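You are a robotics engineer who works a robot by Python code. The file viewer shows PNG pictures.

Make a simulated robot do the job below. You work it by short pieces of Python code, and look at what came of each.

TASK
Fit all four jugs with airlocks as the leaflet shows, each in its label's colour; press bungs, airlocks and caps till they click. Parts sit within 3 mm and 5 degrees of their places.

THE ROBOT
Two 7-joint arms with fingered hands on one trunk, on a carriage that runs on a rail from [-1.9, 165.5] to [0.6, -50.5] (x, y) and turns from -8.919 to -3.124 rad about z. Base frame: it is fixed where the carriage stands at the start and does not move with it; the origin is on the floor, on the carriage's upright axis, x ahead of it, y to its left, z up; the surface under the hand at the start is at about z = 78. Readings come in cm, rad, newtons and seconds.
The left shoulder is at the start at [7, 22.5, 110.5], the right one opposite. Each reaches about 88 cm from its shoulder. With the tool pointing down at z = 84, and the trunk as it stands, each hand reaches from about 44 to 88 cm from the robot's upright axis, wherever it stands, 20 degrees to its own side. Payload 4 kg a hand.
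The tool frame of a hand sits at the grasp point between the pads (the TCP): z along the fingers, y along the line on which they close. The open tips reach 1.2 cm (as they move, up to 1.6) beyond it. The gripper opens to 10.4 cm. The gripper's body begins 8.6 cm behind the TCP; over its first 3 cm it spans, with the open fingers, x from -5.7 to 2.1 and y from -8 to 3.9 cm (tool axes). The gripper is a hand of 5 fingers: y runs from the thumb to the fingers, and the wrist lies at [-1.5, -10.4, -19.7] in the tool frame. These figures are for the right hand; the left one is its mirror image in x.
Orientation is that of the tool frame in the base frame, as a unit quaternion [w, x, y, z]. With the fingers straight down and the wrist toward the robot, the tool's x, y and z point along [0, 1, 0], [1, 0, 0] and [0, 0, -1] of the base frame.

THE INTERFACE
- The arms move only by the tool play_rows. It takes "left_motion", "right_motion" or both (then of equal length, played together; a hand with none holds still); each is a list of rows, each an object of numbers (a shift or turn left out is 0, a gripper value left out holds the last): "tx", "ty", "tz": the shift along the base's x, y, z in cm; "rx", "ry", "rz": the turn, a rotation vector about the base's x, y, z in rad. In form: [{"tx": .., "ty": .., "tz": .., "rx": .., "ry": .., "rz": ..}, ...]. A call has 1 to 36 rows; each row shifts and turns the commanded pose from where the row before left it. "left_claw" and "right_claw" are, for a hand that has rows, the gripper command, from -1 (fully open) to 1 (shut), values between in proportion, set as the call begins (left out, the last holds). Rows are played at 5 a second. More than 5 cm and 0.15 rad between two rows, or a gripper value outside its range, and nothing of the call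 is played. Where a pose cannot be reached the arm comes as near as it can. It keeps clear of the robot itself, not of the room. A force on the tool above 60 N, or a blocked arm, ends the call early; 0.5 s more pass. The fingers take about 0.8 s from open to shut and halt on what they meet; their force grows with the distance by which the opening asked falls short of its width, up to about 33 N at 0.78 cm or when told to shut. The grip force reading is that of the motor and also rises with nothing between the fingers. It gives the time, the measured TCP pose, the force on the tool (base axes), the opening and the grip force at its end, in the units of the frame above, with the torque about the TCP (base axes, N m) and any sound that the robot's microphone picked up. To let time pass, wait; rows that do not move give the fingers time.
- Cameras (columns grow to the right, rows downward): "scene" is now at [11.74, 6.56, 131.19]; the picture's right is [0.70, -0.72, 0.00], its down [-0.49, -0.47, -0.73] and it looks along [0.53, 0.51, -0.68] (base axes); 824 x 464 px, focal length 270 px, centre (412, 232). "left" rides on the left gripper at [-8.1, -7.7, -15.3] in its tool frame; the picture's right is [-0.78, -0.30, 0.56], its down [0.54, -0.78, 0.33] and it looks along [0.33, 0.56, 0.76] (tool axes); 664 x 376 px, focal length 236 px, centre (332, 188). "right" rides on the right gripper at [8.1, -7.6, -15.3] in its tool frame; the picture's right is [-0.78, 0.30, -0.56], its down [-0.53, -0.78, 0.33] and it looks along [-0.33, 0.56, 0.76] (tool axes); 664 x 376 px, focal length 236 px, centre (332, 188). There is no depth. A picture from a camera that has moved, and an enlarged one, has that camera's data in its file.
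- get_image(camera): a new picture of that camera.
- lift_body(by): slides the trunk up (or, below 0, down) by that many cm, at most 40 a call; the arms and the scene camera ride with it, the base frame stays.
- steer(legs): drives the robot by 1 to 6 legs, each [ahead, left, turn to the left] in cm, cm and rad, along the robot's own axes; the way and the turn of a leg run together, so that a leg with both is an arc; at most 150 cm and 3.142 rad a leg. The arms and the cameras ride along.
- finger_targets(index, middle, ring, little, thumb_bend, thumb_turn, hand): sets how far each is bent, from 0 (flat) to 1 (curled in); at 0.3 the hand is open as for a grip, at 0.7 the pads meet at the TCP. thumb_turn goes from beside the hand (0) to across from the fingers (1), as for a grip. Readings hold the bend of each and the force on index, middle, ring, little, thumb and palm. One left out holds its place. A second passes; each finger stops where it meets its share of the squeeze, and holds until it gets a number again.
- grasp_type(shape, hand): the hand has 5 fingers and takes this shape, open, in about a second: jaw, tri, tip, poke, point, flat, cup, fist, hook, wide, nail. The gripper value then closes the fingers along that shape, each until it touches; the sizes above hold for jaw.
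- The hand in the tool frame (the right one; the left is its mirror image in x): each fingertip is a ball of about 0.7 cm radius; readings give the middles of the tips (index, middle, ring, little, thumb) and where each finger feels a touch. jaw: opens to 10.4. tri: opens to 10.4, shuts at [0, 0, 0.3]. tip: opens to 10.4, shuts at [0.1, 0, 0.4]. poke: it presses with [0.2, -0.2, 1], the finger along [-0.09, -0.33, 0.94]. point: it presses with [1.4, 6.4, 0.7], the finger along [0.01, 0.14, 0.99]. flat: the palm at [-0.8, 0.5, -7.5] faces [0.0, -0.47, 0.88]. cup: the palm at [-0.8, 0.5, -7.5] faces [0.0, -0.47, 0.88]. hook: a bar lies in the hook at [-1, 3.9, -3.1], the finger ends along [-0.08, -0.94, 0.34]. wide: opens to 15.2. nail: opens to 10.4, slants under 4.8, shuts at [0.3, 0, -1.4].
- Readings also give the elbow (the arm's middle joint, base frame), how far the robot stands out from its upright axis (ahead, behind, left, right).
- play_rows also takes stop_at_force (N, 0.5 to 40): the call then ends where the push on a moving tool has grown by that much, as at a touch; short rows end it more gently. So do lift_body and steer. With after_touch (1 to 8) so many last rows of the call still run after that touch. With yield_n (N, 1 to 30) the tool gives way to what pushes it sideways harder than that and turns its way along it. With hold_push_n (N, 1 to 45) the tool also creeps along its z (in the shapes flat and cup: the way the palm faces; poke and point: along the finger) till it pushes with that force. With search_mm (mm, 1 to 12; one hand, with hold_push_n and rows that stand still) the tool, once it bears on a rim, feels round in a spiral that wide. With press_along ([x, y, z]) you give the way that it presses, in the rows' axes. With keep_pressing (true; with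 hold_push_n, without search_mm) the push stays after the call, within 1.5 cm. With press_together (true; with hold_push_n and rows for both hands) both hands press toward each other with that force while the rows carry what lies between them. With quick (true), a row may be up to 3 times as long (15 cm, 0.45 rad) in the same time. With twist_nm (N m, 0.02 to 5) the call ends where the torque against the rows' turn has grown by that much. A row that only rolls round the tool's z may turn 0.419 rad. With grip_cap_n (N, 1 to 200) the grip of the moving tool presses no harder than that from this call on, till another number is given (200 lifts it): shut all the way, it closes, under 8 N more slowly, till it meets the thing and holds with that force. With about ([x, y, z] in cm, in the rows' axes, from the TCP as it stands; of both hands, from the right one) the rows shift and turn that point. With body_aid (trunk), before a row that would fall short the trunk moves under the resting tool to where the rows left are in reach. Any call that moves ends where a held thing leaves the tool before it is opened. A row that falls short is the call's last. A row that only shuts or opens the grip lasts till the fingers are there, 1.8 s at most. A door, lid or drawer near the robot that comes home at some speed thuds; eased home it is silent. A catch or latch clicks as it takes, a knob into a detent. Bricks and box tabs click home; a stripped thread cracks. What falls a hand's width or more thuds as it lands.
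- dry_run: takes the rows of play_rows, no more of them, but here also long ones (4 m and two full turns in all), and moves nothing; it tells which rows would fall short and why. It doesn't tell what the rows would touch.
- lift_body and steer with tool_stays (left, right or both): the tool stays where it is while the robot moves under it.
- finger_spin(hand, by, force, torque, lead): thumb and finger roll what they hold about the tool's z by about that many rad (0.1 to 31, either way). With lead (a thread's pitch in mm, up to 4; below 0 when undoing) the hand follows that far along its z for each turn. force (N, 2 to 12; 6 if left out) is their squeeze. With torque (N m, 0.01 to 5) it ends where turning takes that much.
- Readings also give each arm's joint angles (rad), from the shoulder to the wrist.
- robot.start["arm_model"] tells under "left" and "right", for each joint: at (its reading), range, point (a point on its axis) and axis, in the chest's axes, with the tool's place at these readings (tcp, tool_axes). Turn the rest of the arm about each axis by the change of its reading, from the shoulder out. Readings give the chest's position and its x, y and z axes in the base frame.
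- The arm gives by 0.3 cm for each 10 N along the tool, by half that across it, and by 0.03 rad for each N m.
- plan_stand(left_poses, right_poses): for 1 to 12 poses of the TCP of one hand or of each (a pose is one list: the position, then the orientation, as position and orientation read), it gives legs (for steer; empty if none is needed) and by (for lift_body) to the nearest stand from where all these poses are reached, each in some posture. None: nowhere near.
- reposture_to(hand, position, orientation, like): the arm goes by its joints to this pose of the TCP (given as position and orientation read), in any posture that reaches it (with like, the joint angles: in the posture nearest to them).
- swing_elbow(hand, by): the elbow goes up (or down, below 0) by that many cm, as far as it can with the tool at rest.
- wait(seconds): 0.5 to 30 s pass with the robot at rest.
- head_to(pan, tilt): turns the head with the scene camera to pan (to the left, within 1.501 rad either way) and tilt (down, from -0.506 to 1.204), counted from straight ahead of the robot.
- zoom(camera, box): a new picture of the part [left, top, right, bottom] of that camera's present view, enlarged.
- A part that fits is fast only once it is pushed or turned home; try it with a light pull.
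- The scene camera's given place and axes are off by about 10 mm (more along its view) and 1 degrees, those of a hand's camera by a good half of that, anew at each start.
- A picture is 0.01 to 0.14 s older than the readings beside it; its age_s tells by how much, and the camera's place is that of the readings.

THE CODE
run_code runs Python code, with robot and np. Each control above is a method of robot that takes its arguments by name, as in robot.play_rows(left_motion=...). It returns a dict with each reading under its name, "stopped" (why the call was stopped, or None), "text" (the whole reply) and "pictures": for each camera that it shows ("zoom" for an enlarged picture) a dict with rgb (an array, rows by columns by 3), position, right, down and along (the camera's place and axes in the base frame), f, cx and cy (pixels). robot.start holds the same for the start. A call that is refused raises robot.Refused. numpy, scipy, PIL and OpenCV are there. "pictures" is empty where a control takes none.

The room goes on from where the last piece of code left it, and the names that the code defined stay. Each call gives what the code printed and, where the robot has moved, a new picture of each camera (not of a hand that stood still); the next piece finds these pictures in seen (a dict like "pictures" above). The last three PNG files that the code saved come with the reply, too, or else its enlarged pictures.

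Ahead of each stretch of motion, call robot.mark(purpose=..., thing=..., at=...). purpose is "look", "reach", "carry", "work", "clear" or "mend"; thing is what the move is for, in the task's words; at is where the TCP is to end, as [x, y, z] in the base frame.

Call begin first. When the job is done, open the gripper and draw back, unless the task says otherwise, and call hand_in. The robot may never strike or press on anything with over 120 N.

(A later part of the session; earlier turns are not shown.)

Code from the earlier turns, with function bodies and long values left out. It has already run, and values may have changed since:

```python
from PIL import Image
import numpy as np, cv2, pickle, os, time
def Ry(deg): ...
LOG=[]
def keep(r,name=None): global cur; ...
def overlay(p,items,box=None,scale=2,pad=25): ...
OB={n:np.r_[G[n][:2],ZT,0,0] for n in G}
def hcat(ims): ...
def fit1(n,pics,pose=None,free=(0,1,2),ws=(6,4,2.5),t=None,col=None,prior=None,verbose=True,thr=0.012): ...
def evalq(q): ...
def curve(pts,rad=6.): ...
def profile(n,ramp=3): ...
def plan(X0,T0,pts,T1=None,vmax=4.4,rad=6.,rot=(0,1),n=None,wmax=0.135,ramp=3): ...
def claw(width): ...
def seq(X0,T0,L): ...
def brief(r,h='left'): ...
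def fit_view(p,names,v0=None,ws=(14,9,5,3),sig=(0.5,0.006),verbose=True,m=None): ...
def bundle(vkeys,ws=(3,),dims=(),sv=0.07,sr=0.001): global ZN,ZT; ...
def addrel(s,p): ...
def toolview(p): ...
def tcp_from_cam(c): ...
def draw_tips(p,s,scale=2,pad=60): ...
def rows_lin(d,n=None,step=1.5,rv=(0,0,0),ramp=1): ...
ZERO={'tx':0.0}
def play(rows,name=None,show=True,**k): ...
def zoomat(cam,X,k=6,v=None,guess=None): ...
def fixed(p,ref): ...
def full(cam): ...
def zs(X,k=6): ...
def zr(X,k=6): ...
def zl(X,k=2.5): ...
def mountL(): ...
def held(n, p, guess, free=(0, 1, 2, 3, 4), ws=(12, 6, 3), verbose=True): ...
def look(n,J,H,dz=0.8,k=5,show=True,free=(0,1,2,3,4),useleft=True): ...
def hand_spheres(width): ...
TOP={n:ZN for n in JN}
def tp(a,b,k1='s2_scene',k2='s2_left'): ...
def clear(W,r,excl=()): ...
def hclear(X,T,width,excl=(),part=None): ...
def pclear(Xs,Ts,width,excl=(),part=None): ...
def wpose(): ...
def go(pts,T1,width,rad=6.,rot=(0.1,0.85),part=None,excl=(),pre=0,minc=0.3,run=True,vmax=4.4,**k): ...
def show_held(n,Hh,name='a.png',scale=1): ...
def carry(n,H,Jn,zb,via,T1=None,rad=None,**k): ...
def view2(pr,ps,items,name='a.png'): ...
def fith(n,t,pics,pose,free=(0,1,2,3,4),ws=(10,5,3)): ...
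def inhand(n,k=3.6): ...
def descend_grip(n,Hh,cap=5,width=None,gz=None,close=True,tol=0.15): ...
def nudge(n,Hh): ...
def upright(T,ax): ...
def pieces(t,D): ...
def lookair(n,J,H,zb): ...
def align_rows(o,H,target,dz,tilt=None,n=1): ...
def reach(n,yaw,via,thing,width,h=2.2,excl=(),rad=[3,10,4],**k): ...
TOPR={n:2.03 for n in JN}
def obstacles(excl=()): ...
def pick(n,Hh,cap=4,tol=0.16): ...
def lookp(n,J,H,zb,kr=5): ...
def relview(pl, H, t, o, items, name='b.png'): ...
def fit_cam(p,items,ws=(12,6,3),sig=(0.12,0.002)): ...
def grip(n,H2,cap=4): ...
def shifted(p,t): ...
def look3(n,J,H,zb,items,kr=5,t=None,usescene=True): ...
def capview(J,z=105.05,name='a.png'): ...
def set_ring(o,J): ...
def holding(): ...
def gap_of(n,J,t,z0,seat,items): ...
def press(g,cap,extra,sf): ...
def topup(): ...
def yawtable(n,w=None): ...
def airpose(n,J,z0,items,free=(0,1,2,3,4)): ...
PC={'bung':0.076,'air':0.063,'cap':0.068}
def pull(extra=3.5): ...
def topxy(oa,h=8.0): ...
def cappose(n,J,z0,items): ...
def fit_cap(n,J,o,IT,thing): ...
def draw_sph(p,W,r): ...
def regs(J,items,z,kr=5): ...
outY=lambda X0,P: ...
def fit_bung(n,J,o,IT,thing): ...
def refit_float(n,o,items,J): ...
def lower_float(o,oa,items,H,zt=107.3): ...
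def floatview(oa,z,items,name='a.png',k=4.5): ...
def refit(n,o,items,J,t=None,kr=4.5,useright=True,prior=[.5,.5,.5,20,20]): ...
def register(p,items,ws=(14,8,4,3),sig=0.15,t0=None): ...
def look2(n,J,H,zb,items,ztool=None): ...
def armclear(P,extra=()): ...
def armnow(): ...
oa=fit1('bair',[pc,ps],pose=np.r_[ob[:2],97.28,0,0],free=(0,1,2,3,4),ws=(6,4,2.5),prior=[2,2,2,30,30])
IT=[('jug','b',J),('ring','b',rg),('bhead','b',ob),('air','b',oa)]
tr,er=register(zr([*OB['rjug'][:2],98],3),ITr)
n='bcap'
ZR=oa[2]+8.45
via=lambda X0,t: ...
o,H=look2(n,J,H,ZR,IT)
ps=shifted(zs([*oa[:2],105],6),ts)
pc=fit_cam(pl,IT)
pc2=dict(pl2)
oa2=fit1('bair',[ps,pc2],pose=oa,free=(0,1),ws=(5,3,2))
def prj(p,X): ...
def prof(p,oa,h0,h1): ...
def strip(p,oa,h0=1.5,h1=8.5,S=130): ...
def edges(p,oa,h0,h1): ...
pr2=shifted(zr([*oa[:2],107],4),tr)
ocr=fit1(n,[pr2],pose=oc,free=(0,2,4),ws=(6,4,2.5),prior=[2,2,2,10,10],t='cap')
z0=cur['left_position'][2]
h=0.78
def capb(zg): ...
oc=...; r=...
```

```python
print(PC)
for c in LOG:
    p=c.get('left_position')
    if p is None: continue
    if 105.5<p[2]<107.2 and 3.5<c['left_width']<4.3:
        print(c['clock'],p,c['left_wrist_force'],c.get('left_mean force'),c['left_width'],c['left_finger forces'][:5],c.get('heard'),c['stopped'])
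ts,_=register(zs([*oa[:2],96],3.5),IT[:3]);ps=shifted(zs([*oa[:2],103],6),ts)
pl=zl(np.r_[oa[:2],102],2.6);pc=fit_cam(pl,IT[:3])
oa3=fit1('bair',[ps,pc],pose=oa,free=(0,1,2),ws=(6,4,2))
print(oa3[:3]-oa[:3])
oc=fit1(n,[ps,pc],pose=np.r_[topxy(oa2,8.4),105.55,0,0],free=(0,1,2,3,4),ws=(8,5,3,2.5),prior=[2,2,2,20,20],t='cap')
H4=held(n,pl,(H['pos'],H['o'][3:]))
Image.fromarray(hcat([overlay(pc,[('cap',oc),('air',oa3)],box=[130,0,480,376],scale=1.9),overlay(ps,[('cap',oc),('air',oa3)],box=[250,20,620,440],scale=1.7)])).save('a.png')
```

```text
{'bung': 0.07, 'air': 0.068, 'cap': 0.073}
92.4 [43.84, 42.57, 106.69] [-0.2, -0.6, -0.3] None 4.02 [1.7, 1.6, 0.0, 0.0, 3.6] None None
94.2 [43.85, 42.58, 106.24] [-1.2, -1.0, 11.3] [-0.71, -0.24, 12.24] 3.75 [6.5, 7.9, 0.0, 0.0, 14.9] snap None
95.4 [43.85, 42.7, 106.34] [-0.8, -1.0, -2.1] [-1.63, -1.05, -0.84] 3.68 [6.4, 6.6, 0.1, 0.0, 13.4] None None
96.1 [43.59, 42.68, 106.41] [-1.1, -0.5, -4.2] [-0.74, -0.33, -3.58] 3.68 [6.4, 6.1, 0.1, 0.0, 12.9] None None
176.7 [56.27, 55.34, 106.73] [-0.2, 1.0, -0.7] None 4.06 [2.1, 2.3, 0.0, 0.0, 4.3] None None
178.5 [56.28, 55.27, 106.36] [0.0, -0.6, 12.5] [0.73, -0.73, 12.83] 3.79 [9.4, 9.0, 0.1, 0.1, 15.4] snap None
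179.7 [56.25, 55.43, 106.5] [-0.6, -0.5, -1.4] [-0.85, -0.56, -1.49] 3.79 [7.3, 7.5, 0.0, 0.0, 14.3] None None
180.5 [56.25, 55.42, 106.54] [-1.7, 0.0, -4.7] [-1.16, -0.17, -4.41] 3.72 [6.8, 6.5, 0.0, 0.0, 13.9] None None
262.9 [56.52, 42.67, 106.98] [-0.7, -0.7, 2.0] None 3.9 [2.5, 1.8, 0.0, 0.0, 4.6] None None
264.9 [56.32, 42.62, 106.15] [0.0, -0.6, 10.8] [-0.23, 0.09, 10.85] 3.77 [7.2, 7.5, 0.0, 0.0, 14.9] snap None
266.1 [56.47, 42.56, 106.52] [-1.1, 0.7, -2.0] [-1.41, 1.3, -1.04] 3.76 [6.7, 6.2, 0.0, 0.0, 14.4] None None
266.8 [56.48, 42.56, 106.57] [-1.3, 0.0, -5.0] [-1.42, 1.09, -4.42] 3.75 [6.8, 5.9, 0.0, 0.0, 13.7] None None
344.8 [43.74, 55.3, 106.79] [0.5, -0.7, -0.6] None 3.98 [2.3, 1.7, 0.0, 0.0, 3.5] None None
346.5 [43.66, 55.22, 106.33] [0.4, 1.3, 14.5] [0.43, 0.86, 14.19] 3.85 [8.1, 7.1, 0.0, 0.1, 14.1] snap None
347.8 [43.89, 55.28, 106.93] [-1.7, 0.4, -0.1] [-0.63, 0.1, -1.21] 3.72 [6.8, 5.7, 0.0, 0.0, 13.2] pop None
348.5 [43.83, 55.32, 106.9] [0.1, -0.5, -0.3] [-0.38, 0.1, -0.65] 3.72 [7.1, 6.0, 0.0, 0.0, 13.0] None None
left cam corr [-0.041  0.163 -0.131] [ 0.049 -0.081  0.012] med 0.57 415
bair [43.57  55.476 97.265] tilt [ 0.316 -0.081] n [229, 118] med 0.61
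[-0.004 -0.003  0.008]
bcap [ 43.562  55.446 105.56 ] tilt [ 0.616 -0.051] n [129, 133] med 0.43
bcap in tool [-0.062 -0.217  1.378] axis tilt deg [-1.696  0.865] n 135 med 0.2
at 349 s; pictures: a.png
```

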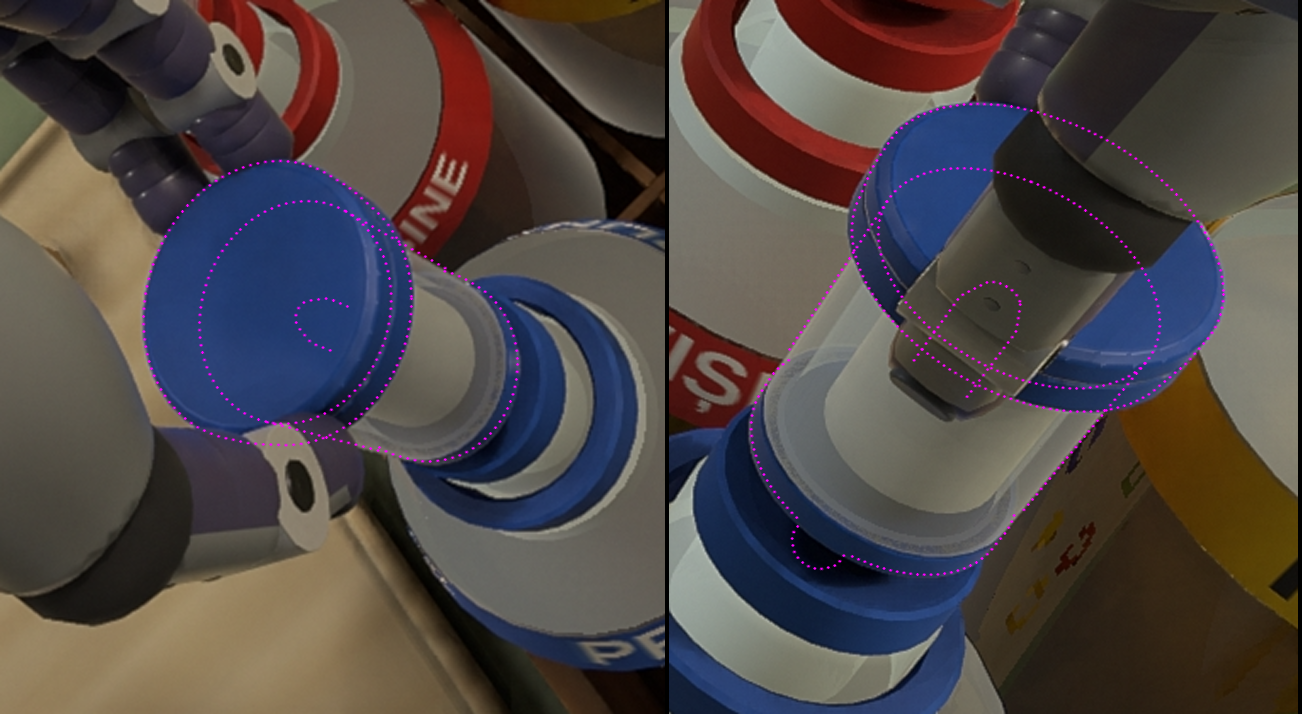

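```python
robot.mark(purpose="mend",thing="blue cap",at=[43.7,55.2,106.3])
z0=cur['left_position'][2]
r=play(rows_lin([0,0,0.7],2,ramp=0)+[ZERO])
oc=capb(105.56+r['left_position'][2]-z0)
```

```text
t=349.2 stop=None pos=[43.75, 55.27, 107.69] yaw=-16.3 z-axis=[-0.001 -0.016 -1.   ] F=[-0.5, -1.0, -1.0] w=3.72 ff=[7.2, 6.0, 0.0, 0.0, 12.8, 0.1] elbow=[46.34, 89.36, 123.47] q=[1.651, 0.506, -1.412, 2.208, 1.093, -1.751, 1.642] chest=[-0.83, 65.14, 120.5] {'left_touch': [[-0.83, 2.04, 0.35], [0.79, 1.98, 0.3], None, None, [-0.08, -2.45, 0.27]]}
left cam corr [ 0.022  0.103 -0.048] [ 0.031 -0.104 -0.004] med 0.63 482
bcap [ 43.59   55.456 106.235] tilt [ 1.007 -0.6  ] n [131, 134] med 0.36
cap vs rim [0.053 0.01  0.528]
at 349 s; pictures: scene, left, a.png
```

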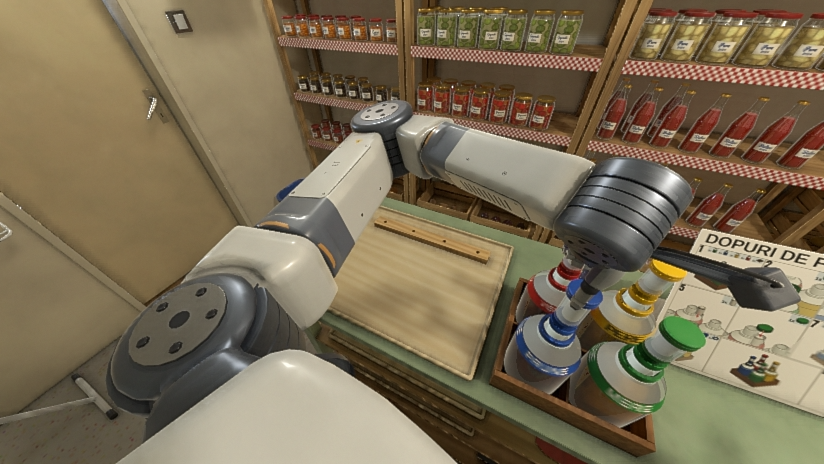

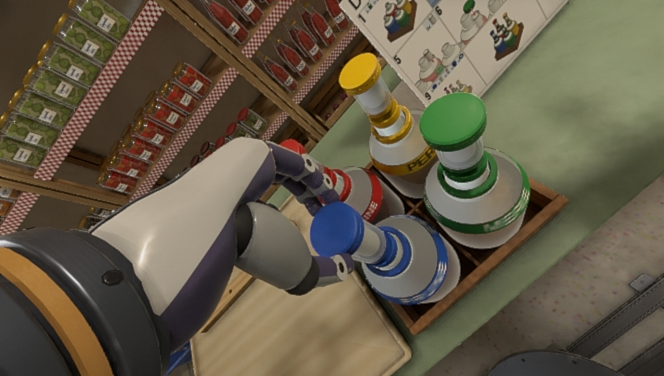

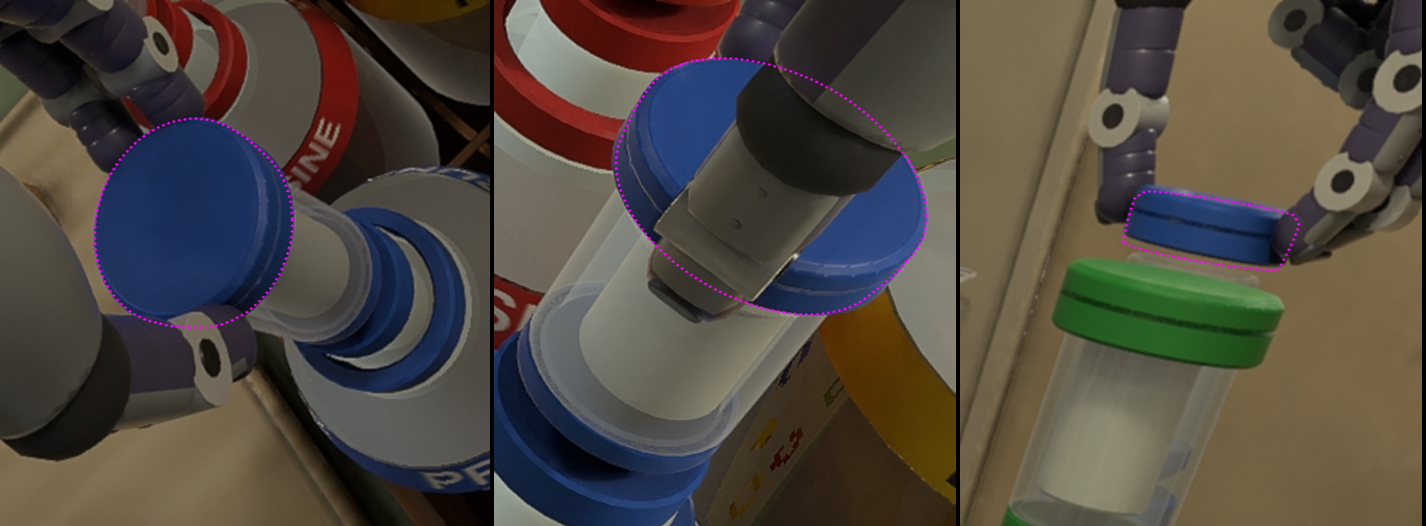

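```python
z0=cur['left_position'][2];zc=oc[2]
r=play(rows_lin([-0.04,0,-0.95],4,ramp=0),stop_at_force=3)
oc=capb(zc+r['left_position'][2]-z0)
if oc[2]<ZR-0.25 and r['stopped'] is None:
    r=press(0.33,14,0.8,16)
    oc=capb(104.99)
```

```text
t=350.5 stop=None pos=[43.77, 55.21, 106.79] yaw=-16.3 z-axis=[-0.001 -0.016 -1.   ] F=[0.4, 0.5, -0.4] w=3.66 ff=[7.6, 6.4, 0.0, 0.0, 13.6, 0.1] elbow=[46.35, 89.63, 123.16] q=[1.644, 0.506, -1.443, 2.217, 1.068, -1.733, 1.66] chest=[-0.69, 65.11, 120.78] {'left_touch': [[-0.93, 2.15, 0.44], [0.78, 1.99, 0.28], None, None, [-0.18, -2.39, 0.26]]}
left cam corr [ 0.066  0.058 -0.019] [-0.026 -0.093 -0.013] med 0.56 519
bcap [ 43.514  55.415 105.203] tilt [ 2.021 -0.954] n [129, 133] med 0.45
cap vs rim [-0.023 -0.031 -0.503]
t=352.5 stop=None pos=[43.79, 55.35, 106.3] yaw=-16.1 z-axis=[ 0.005 -0.024 -1.   ] F=[0.8, 1.0, 13.4] w=3.84 ff=[9.0, 7.3, 0.0, 0.1, 14.5, 0.0] elbow=[46.23, 89.69, 122.66] q=[1.63, 0.51, -1.45, 2.224, 1.044, -1.728, 1.669] chest=[-0.78, 65.12, 120.8] {'left_mean force': [1.14, 0.74, 13.62], 'left_touch': [[-0.82, 2.06, 0.35], [0.66, 2.1, 0.3], None, None, [-0.12, -2.43, 0.35]], 'heard': 'snap'}
left cam corr [ 0.054  0.084 -0.06 ] [ 0.    -0.138 -0.008] med 0.61 526
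bcap [ 43.513  55.446 104.983] tilt [ 1.498 -1.502] n [125, 136] med 0.37
cap vs rim [-0.025  0.    -0.724]
at 353 s; pictures: scene, left, a.png
```

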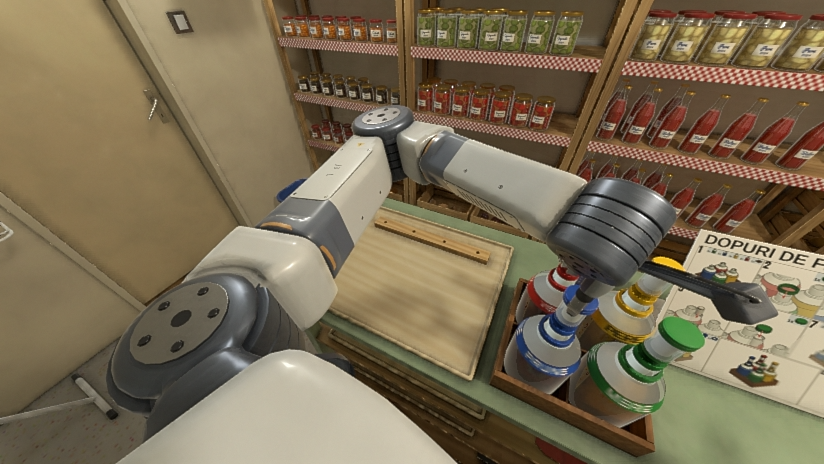

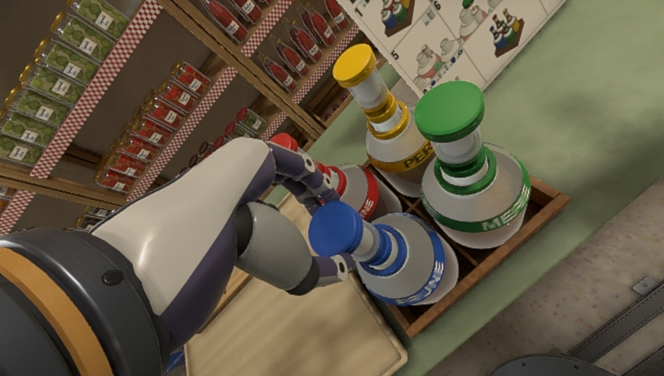

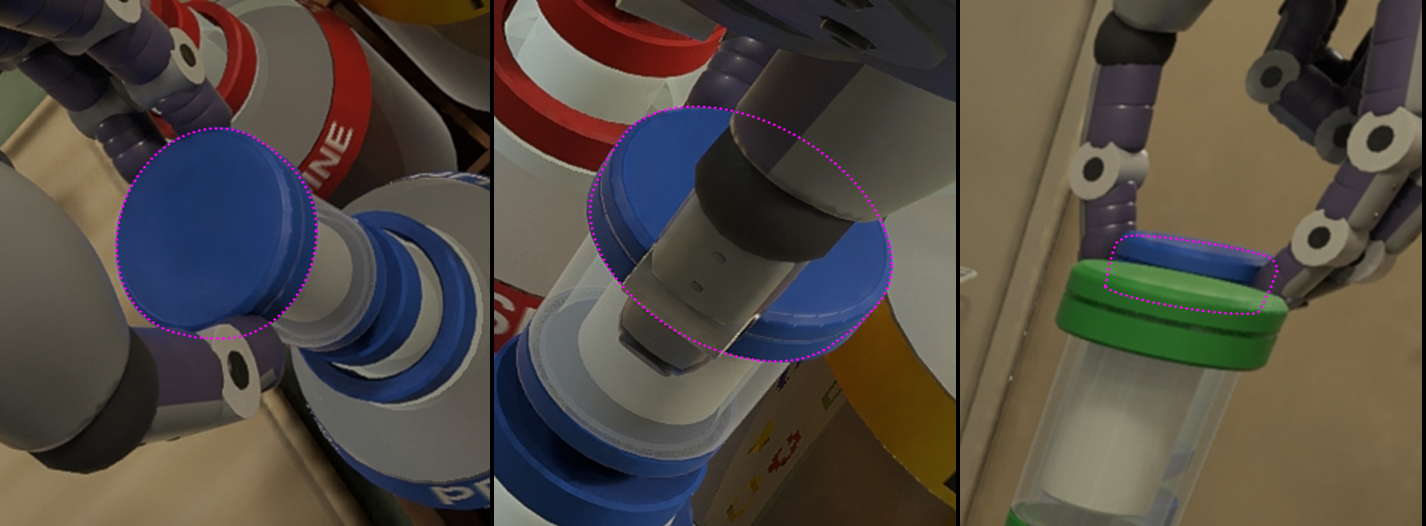

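```python
robot.mark(purpose="work",thing="blue cap",at=[43.8,55.3,106.5])
f0=cur['left_mean force'][2]
r=play(rows_lin([0,0,0.78],3,ramp=0)+[ZERO,ZERO],stop_at_force=19)
f1=cur['left_mean force'][2];k_=0.78/(f0-f1);print('cm per N',k_,f1,r.get('heard'))
if f1>-2.5 and not r.get('heard'):
    r=play(rows_lin([0,0,(f1+3.8)*min(k_,0.07)],1)+[ZERO,ZERO]);print(cur['left_mean force'],r.get('heard'))
oc=capb(104.99)
```

```text
t=353.9 stop=None pos=[43.67, 55.28, 106.49] yaw=-16.1 z-axis=[ 0.    -0.017 -1.   ] F=[0.6, -0.5, -0.1] w=3.84 ff=[8.1, 5.8, 0.1, 0.1, 12.8, 0.0] elbow=[46.11, 89.43, 123.04] q=[1.635, 0.506, -1.445, 2.222, 1.058, -1.735, 1.665] chest=[-0.74, 65.08, 120.7] {'left_mean force': [0.12, -0.21, 0.57], 'left_touch': [[-0.78, 2.08, 0.4], [0.73, 1.99, 0.29], None, None, [-0.16, -2.3, 0.29]]}
cm per N 0.05977011494252874 0.57 None
t=354.6 stop=None pos=[43.77, 55.36, 106.61] yaw=-16.1 z-axis=[-0.002 -0.017 -1.   ] F=[-0.5, 0.5, -3.6] w=3.74 ff=[7.5, 5.2, 0.0, 0.0, 12.6, 0.0] elbow=[46.21, 89.53, 123.08] q=[1.637, 0.506, -1.443, 2.22, 1.063, -1.737, 1.663] chest=[-0.71, 65.07, 120.69] {'left_mean force': [-0.12, 0.18, -4.07], 'left_touch': [[-0.88, 2.12, 0.35], [0.59, 2.07, 0.26], None, None, [-0.06, -2.44, 0.34]]}
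[-0.12, 0.18, -4.07] None
left cam corr [0.017 0.036 0.021] [-0.017 -0.135 -0.014] med 0.61 523
bcap [ 43.515  55.449 104.993] tilt [ 1.211 -1.273] n [129, 135] med 0.36
cap vs rim [-0.022  0.003 -0.714]
at 355 s; pictures: scene, a.png
```

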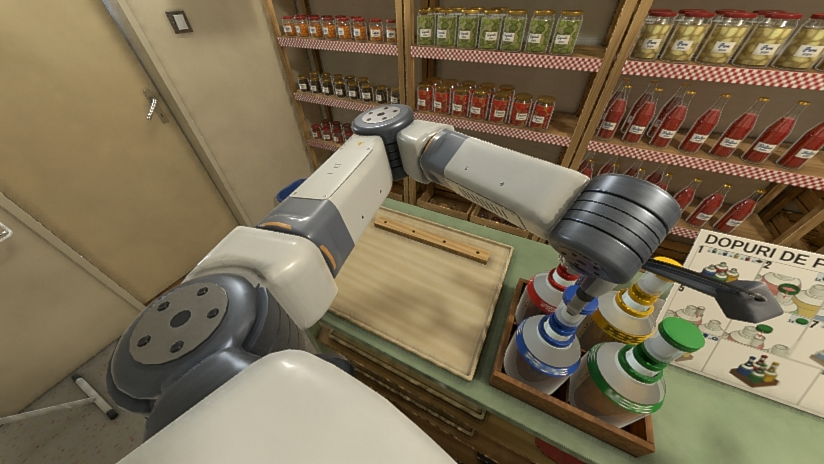

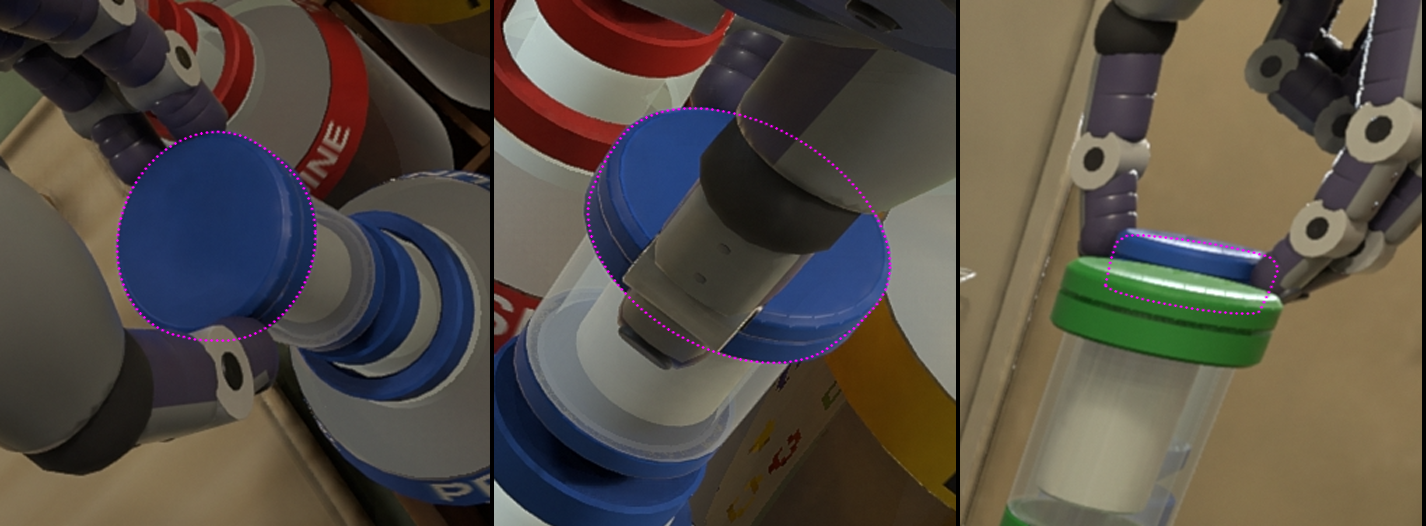

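```python
robot.mark(purpose="clear",thing="blue cap",at=[50.,80.,110.])
r=play([ZERO],left_claw=claw(6.6));print(r.get('heard'))
TOP['bjug']=106.5;TOPR['bjug']=2.3
X0,T0=wpose();pts=[np.r_[X0[:2],111.5],np.r_[46,66,112],np.r_[50,80,110]]
rows,Xs,Ts=plan(X0,T0,pts,Ry(-16),rad=[2.5,8],rot=(0.3,0.85),vmax=4.4)
for X,T in zip(Xs,Ts): print(np.round(X,1),hclear(X,T,6.6),hclear(X,T,10.4))
print(robot.dry_run(left_motion=rows)['text'].split('\n')[0])
assert min(hclear(X,T,10.4)[0] for X,T in zip(Xs,Ts))>0.5 and robot.dry_run(left_motion=rows)['text'].startswith('every')
r=play(rows,left_claw=-1);print(r.get('heard'))
```

```text
t=356.9 stop=None pos=[43.77, 55.37, 106.57] yaw=-16.1 z-axis=[-0.002 -0.017 -1.   ] F=[-0.1, 0.7, 0.2] w=6.87 ff=[0.1, 0.1, 0.1, 0.1, 0.0, 0.1] elbow=[46.34, 89.64, 122.8] q=[1.635, 0.508, -1.443, 2.22, 1.061, -1.735, 1.662] chest=[-0.75, 65.08, 120.7] {'left_mean force': [0.08, 0.02, -0.22]}
None
[ 43.6  55.4 106.6] (0.7579893493346364, 'bjugtop/12') (2.657865642599634, 'bjugtop/12')
[ 43.6  55.4 107.7] (0.9562511040391579, 'bjugtop/12') (2.754812431501837, 'bjugtop/12')
[ 43.7  55.5 110. ] (2.6012075099809797, 'bjugtop/12') (3.8155012097326324, 'bjugtop/12')
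[ 44.2  58.1 111.6] (4.287523722267913, 'bjugtop/0') (5.229247285200226, 'bjugtop/0')
[ 45.1  62.  111.8] (5.8334185658035125, 'bjugtop/0') (5.769430482121545, 'rjugtop/0')
[ 46.1  65.9 111.7] (8.548180014528347, 'bjugtop/0') (7.387229097815876, 'rjugtop/0')
[ 47.1  69.7 111.4] (10.980919019587144, 'rjugtop/0') (9.933519724897643, 'rjugtop/0')
[ 48.1  73.5 110.9] (13.857951425219223, 'rjugtop/1') (13.018289257827554, 'rjugtop/0')
[ 49.1  76.8 110.5] (16.564121346069232, 'rjugtop/1') (15.91719050094943, 'rjugtop/0')
[ 49.7  78.9 110.2] (18.48615456219244, 'rjugtop/1') (17.89960916694218, 'rjugtop/1')
[ 50.  80. 110.] (19.472811972959445, 'rjugtop/1') (18.911897814019067, 'rjugtop/1')
every row is in reach
t=359.4 stop=None pos=[50.11, 80.03, 110.16] yaw=-16.3 z-axis=[ 0.001 -0.002 -1.   ] F=[-0.1, -0.1, -0.1] w=9.7 ff=[0.1, 0.0, 0.0, 0.0, 0.0, 0.1] elbow=[30.51, 113.75, 121.53] q=[1.567, 1.382, -1.215, 2.347, 1.281, -1.459, 0.977] chest=[-0.73, 65.08, 120.82] 
None
at 360 s; pictures: scene, left
```

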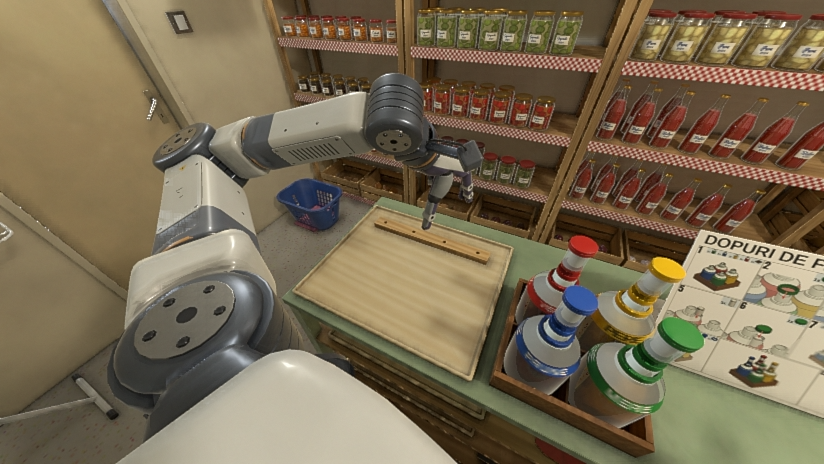

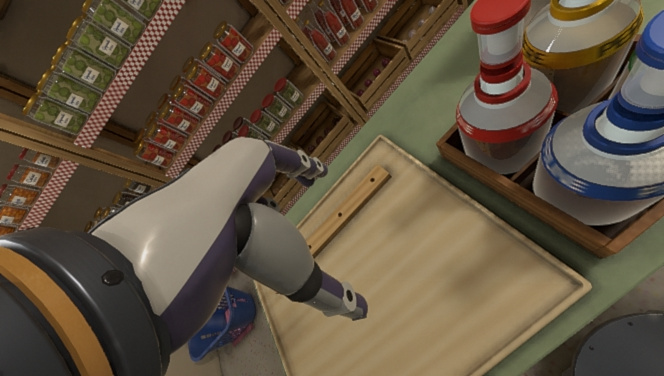

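```python
p1=zs([50,49,100],2.6)
pl_=robot.zoom(camera='scene',box=[640,220,824,420])['pictures']['zoom']
Image.fromarray(p1['rgb']).resize((1236,696),Image.LANCZOS).save('a.png')
ims=[]
for c in 'gryb':
    Jc=OB[c+'jug'];it=[('jug',c,Jc)]
    ts,e=register(zs([*Jc[:2],95],3.5),it);p=shifted(zs([*Jc[:2],101.5],4.2),ts)
    rg_=fit1(c+'ring',[p],pose=np.r_[Jc[:2],95.0,0,0],free=(0,1),ws=(6,4,2.5),verbose=False,t='ring',col=c)
    bh=fit1(c+'bung',[p],pose=np.r_[Jc[:2],96.2,0,0],free=(2,),ws=(6,4,2.5),verbose=False,t='bhead',col=c)
    ai=fit1(c+'air',[p],pose=np.r_[Jc[:2],97.35,0,0],free=(2,),ws=(6,4,2.5),verbose=False,t='air',col=c)
    cp=fit1(c+'cap',[p],pose=np.r_[Jc[:2],105.05,0,0],free=(2,3,4),ws=(6,4,2.5),verbose=False,t='cap',col=c)
    print(c,'ring off',np.round(rg_[:2]-Jc[:2],2),'bung z',round(bh[2],2),'air z',round(ai[2],2),'cap z',round(cp[2],2),'cap tilt',np.round(np.degrees(cp[3:]),1))
    ims.append(p['rgb'][:,220:600])
Image.fromarray(hcat(ims)).save('b.png')
pr=zr([50,49,100],1.8)
Image.fromarray(hcat([pl_['rgb'],pr['rgb'][::-1,::-1]])).save('c.png')
```

```text
g ring off [-0.03  0.09] bung z 96.05 air z 97.29 cap z 104.87 cap tilt [-0.1  1.1]
r ring off [-0.04  0.02] bung z 96.13 air z 97.4 cap z 105.01 cap tilt [-1.1 -1.1]
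y ring off [-0.09  0.06] bung z 96.08 air z 97.44 cap z 105.01 cap tilt [ 0.7 -2. ]
b ring off [0.06 0.12] bung z 96.12 air z 97.3 cap z 104.95 cap tilt [ 2.7 -0.8]
at 368 s; pictures: a.png, b.png, c.png
```

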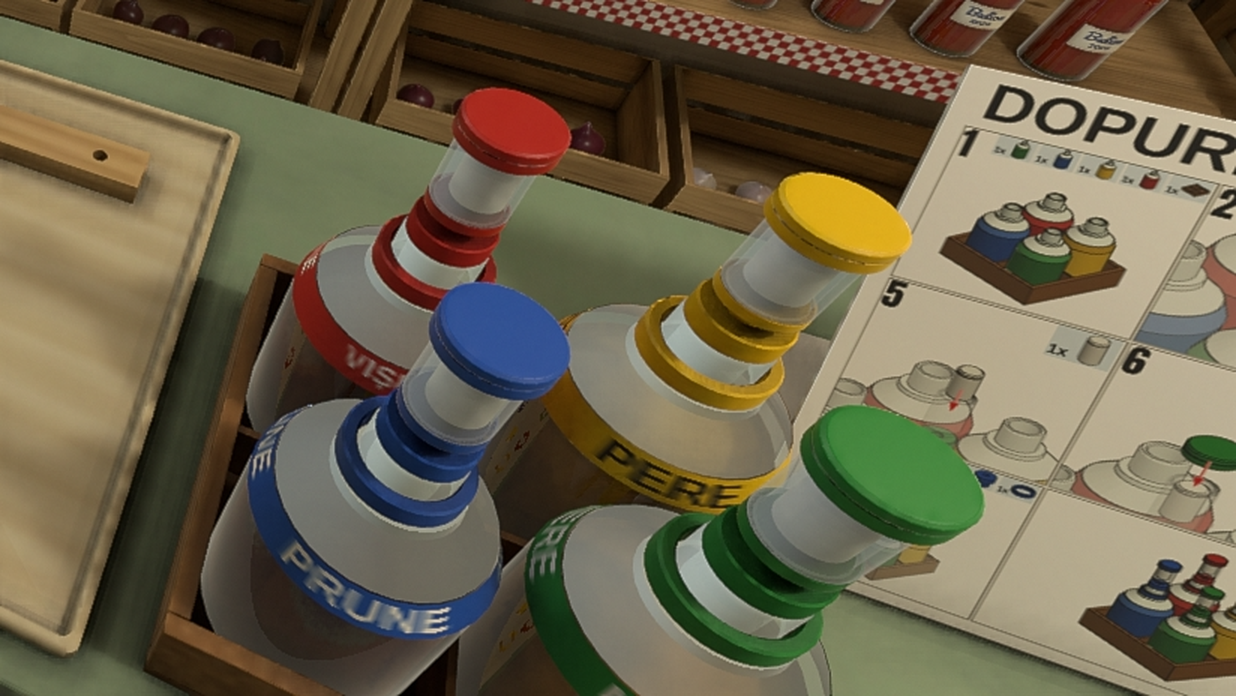

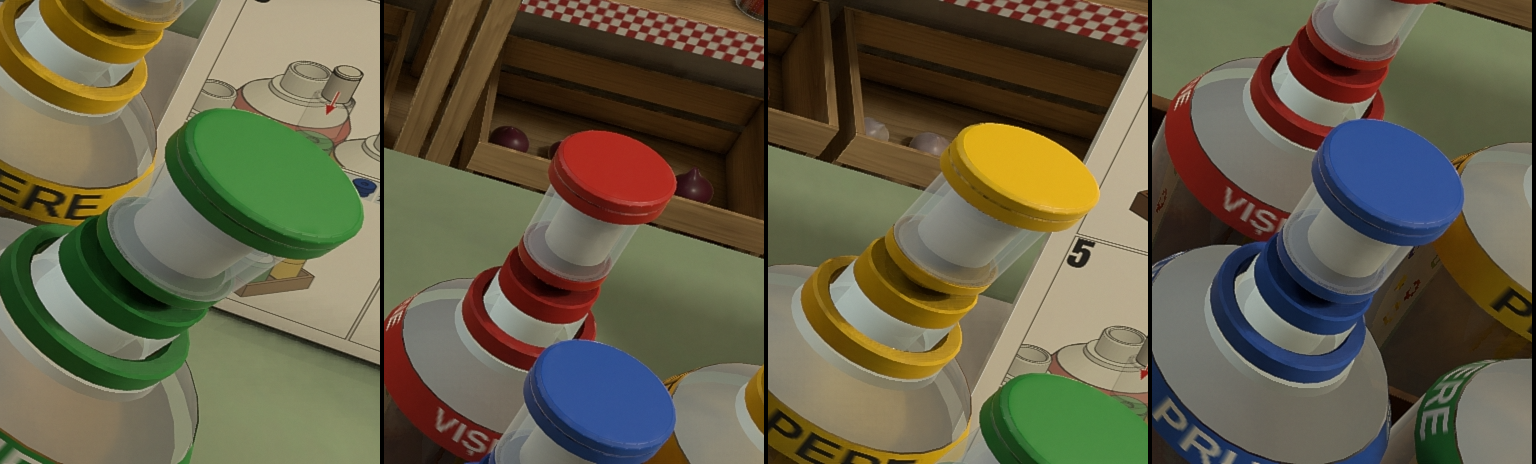

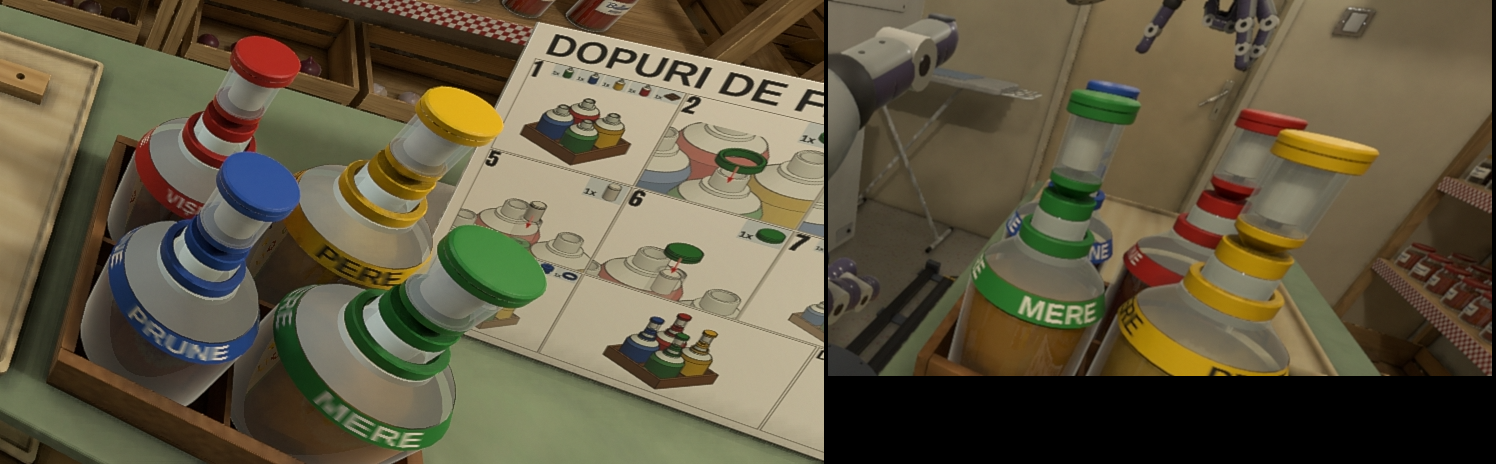

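Request:
hand_in()

```text
Handed in.
```

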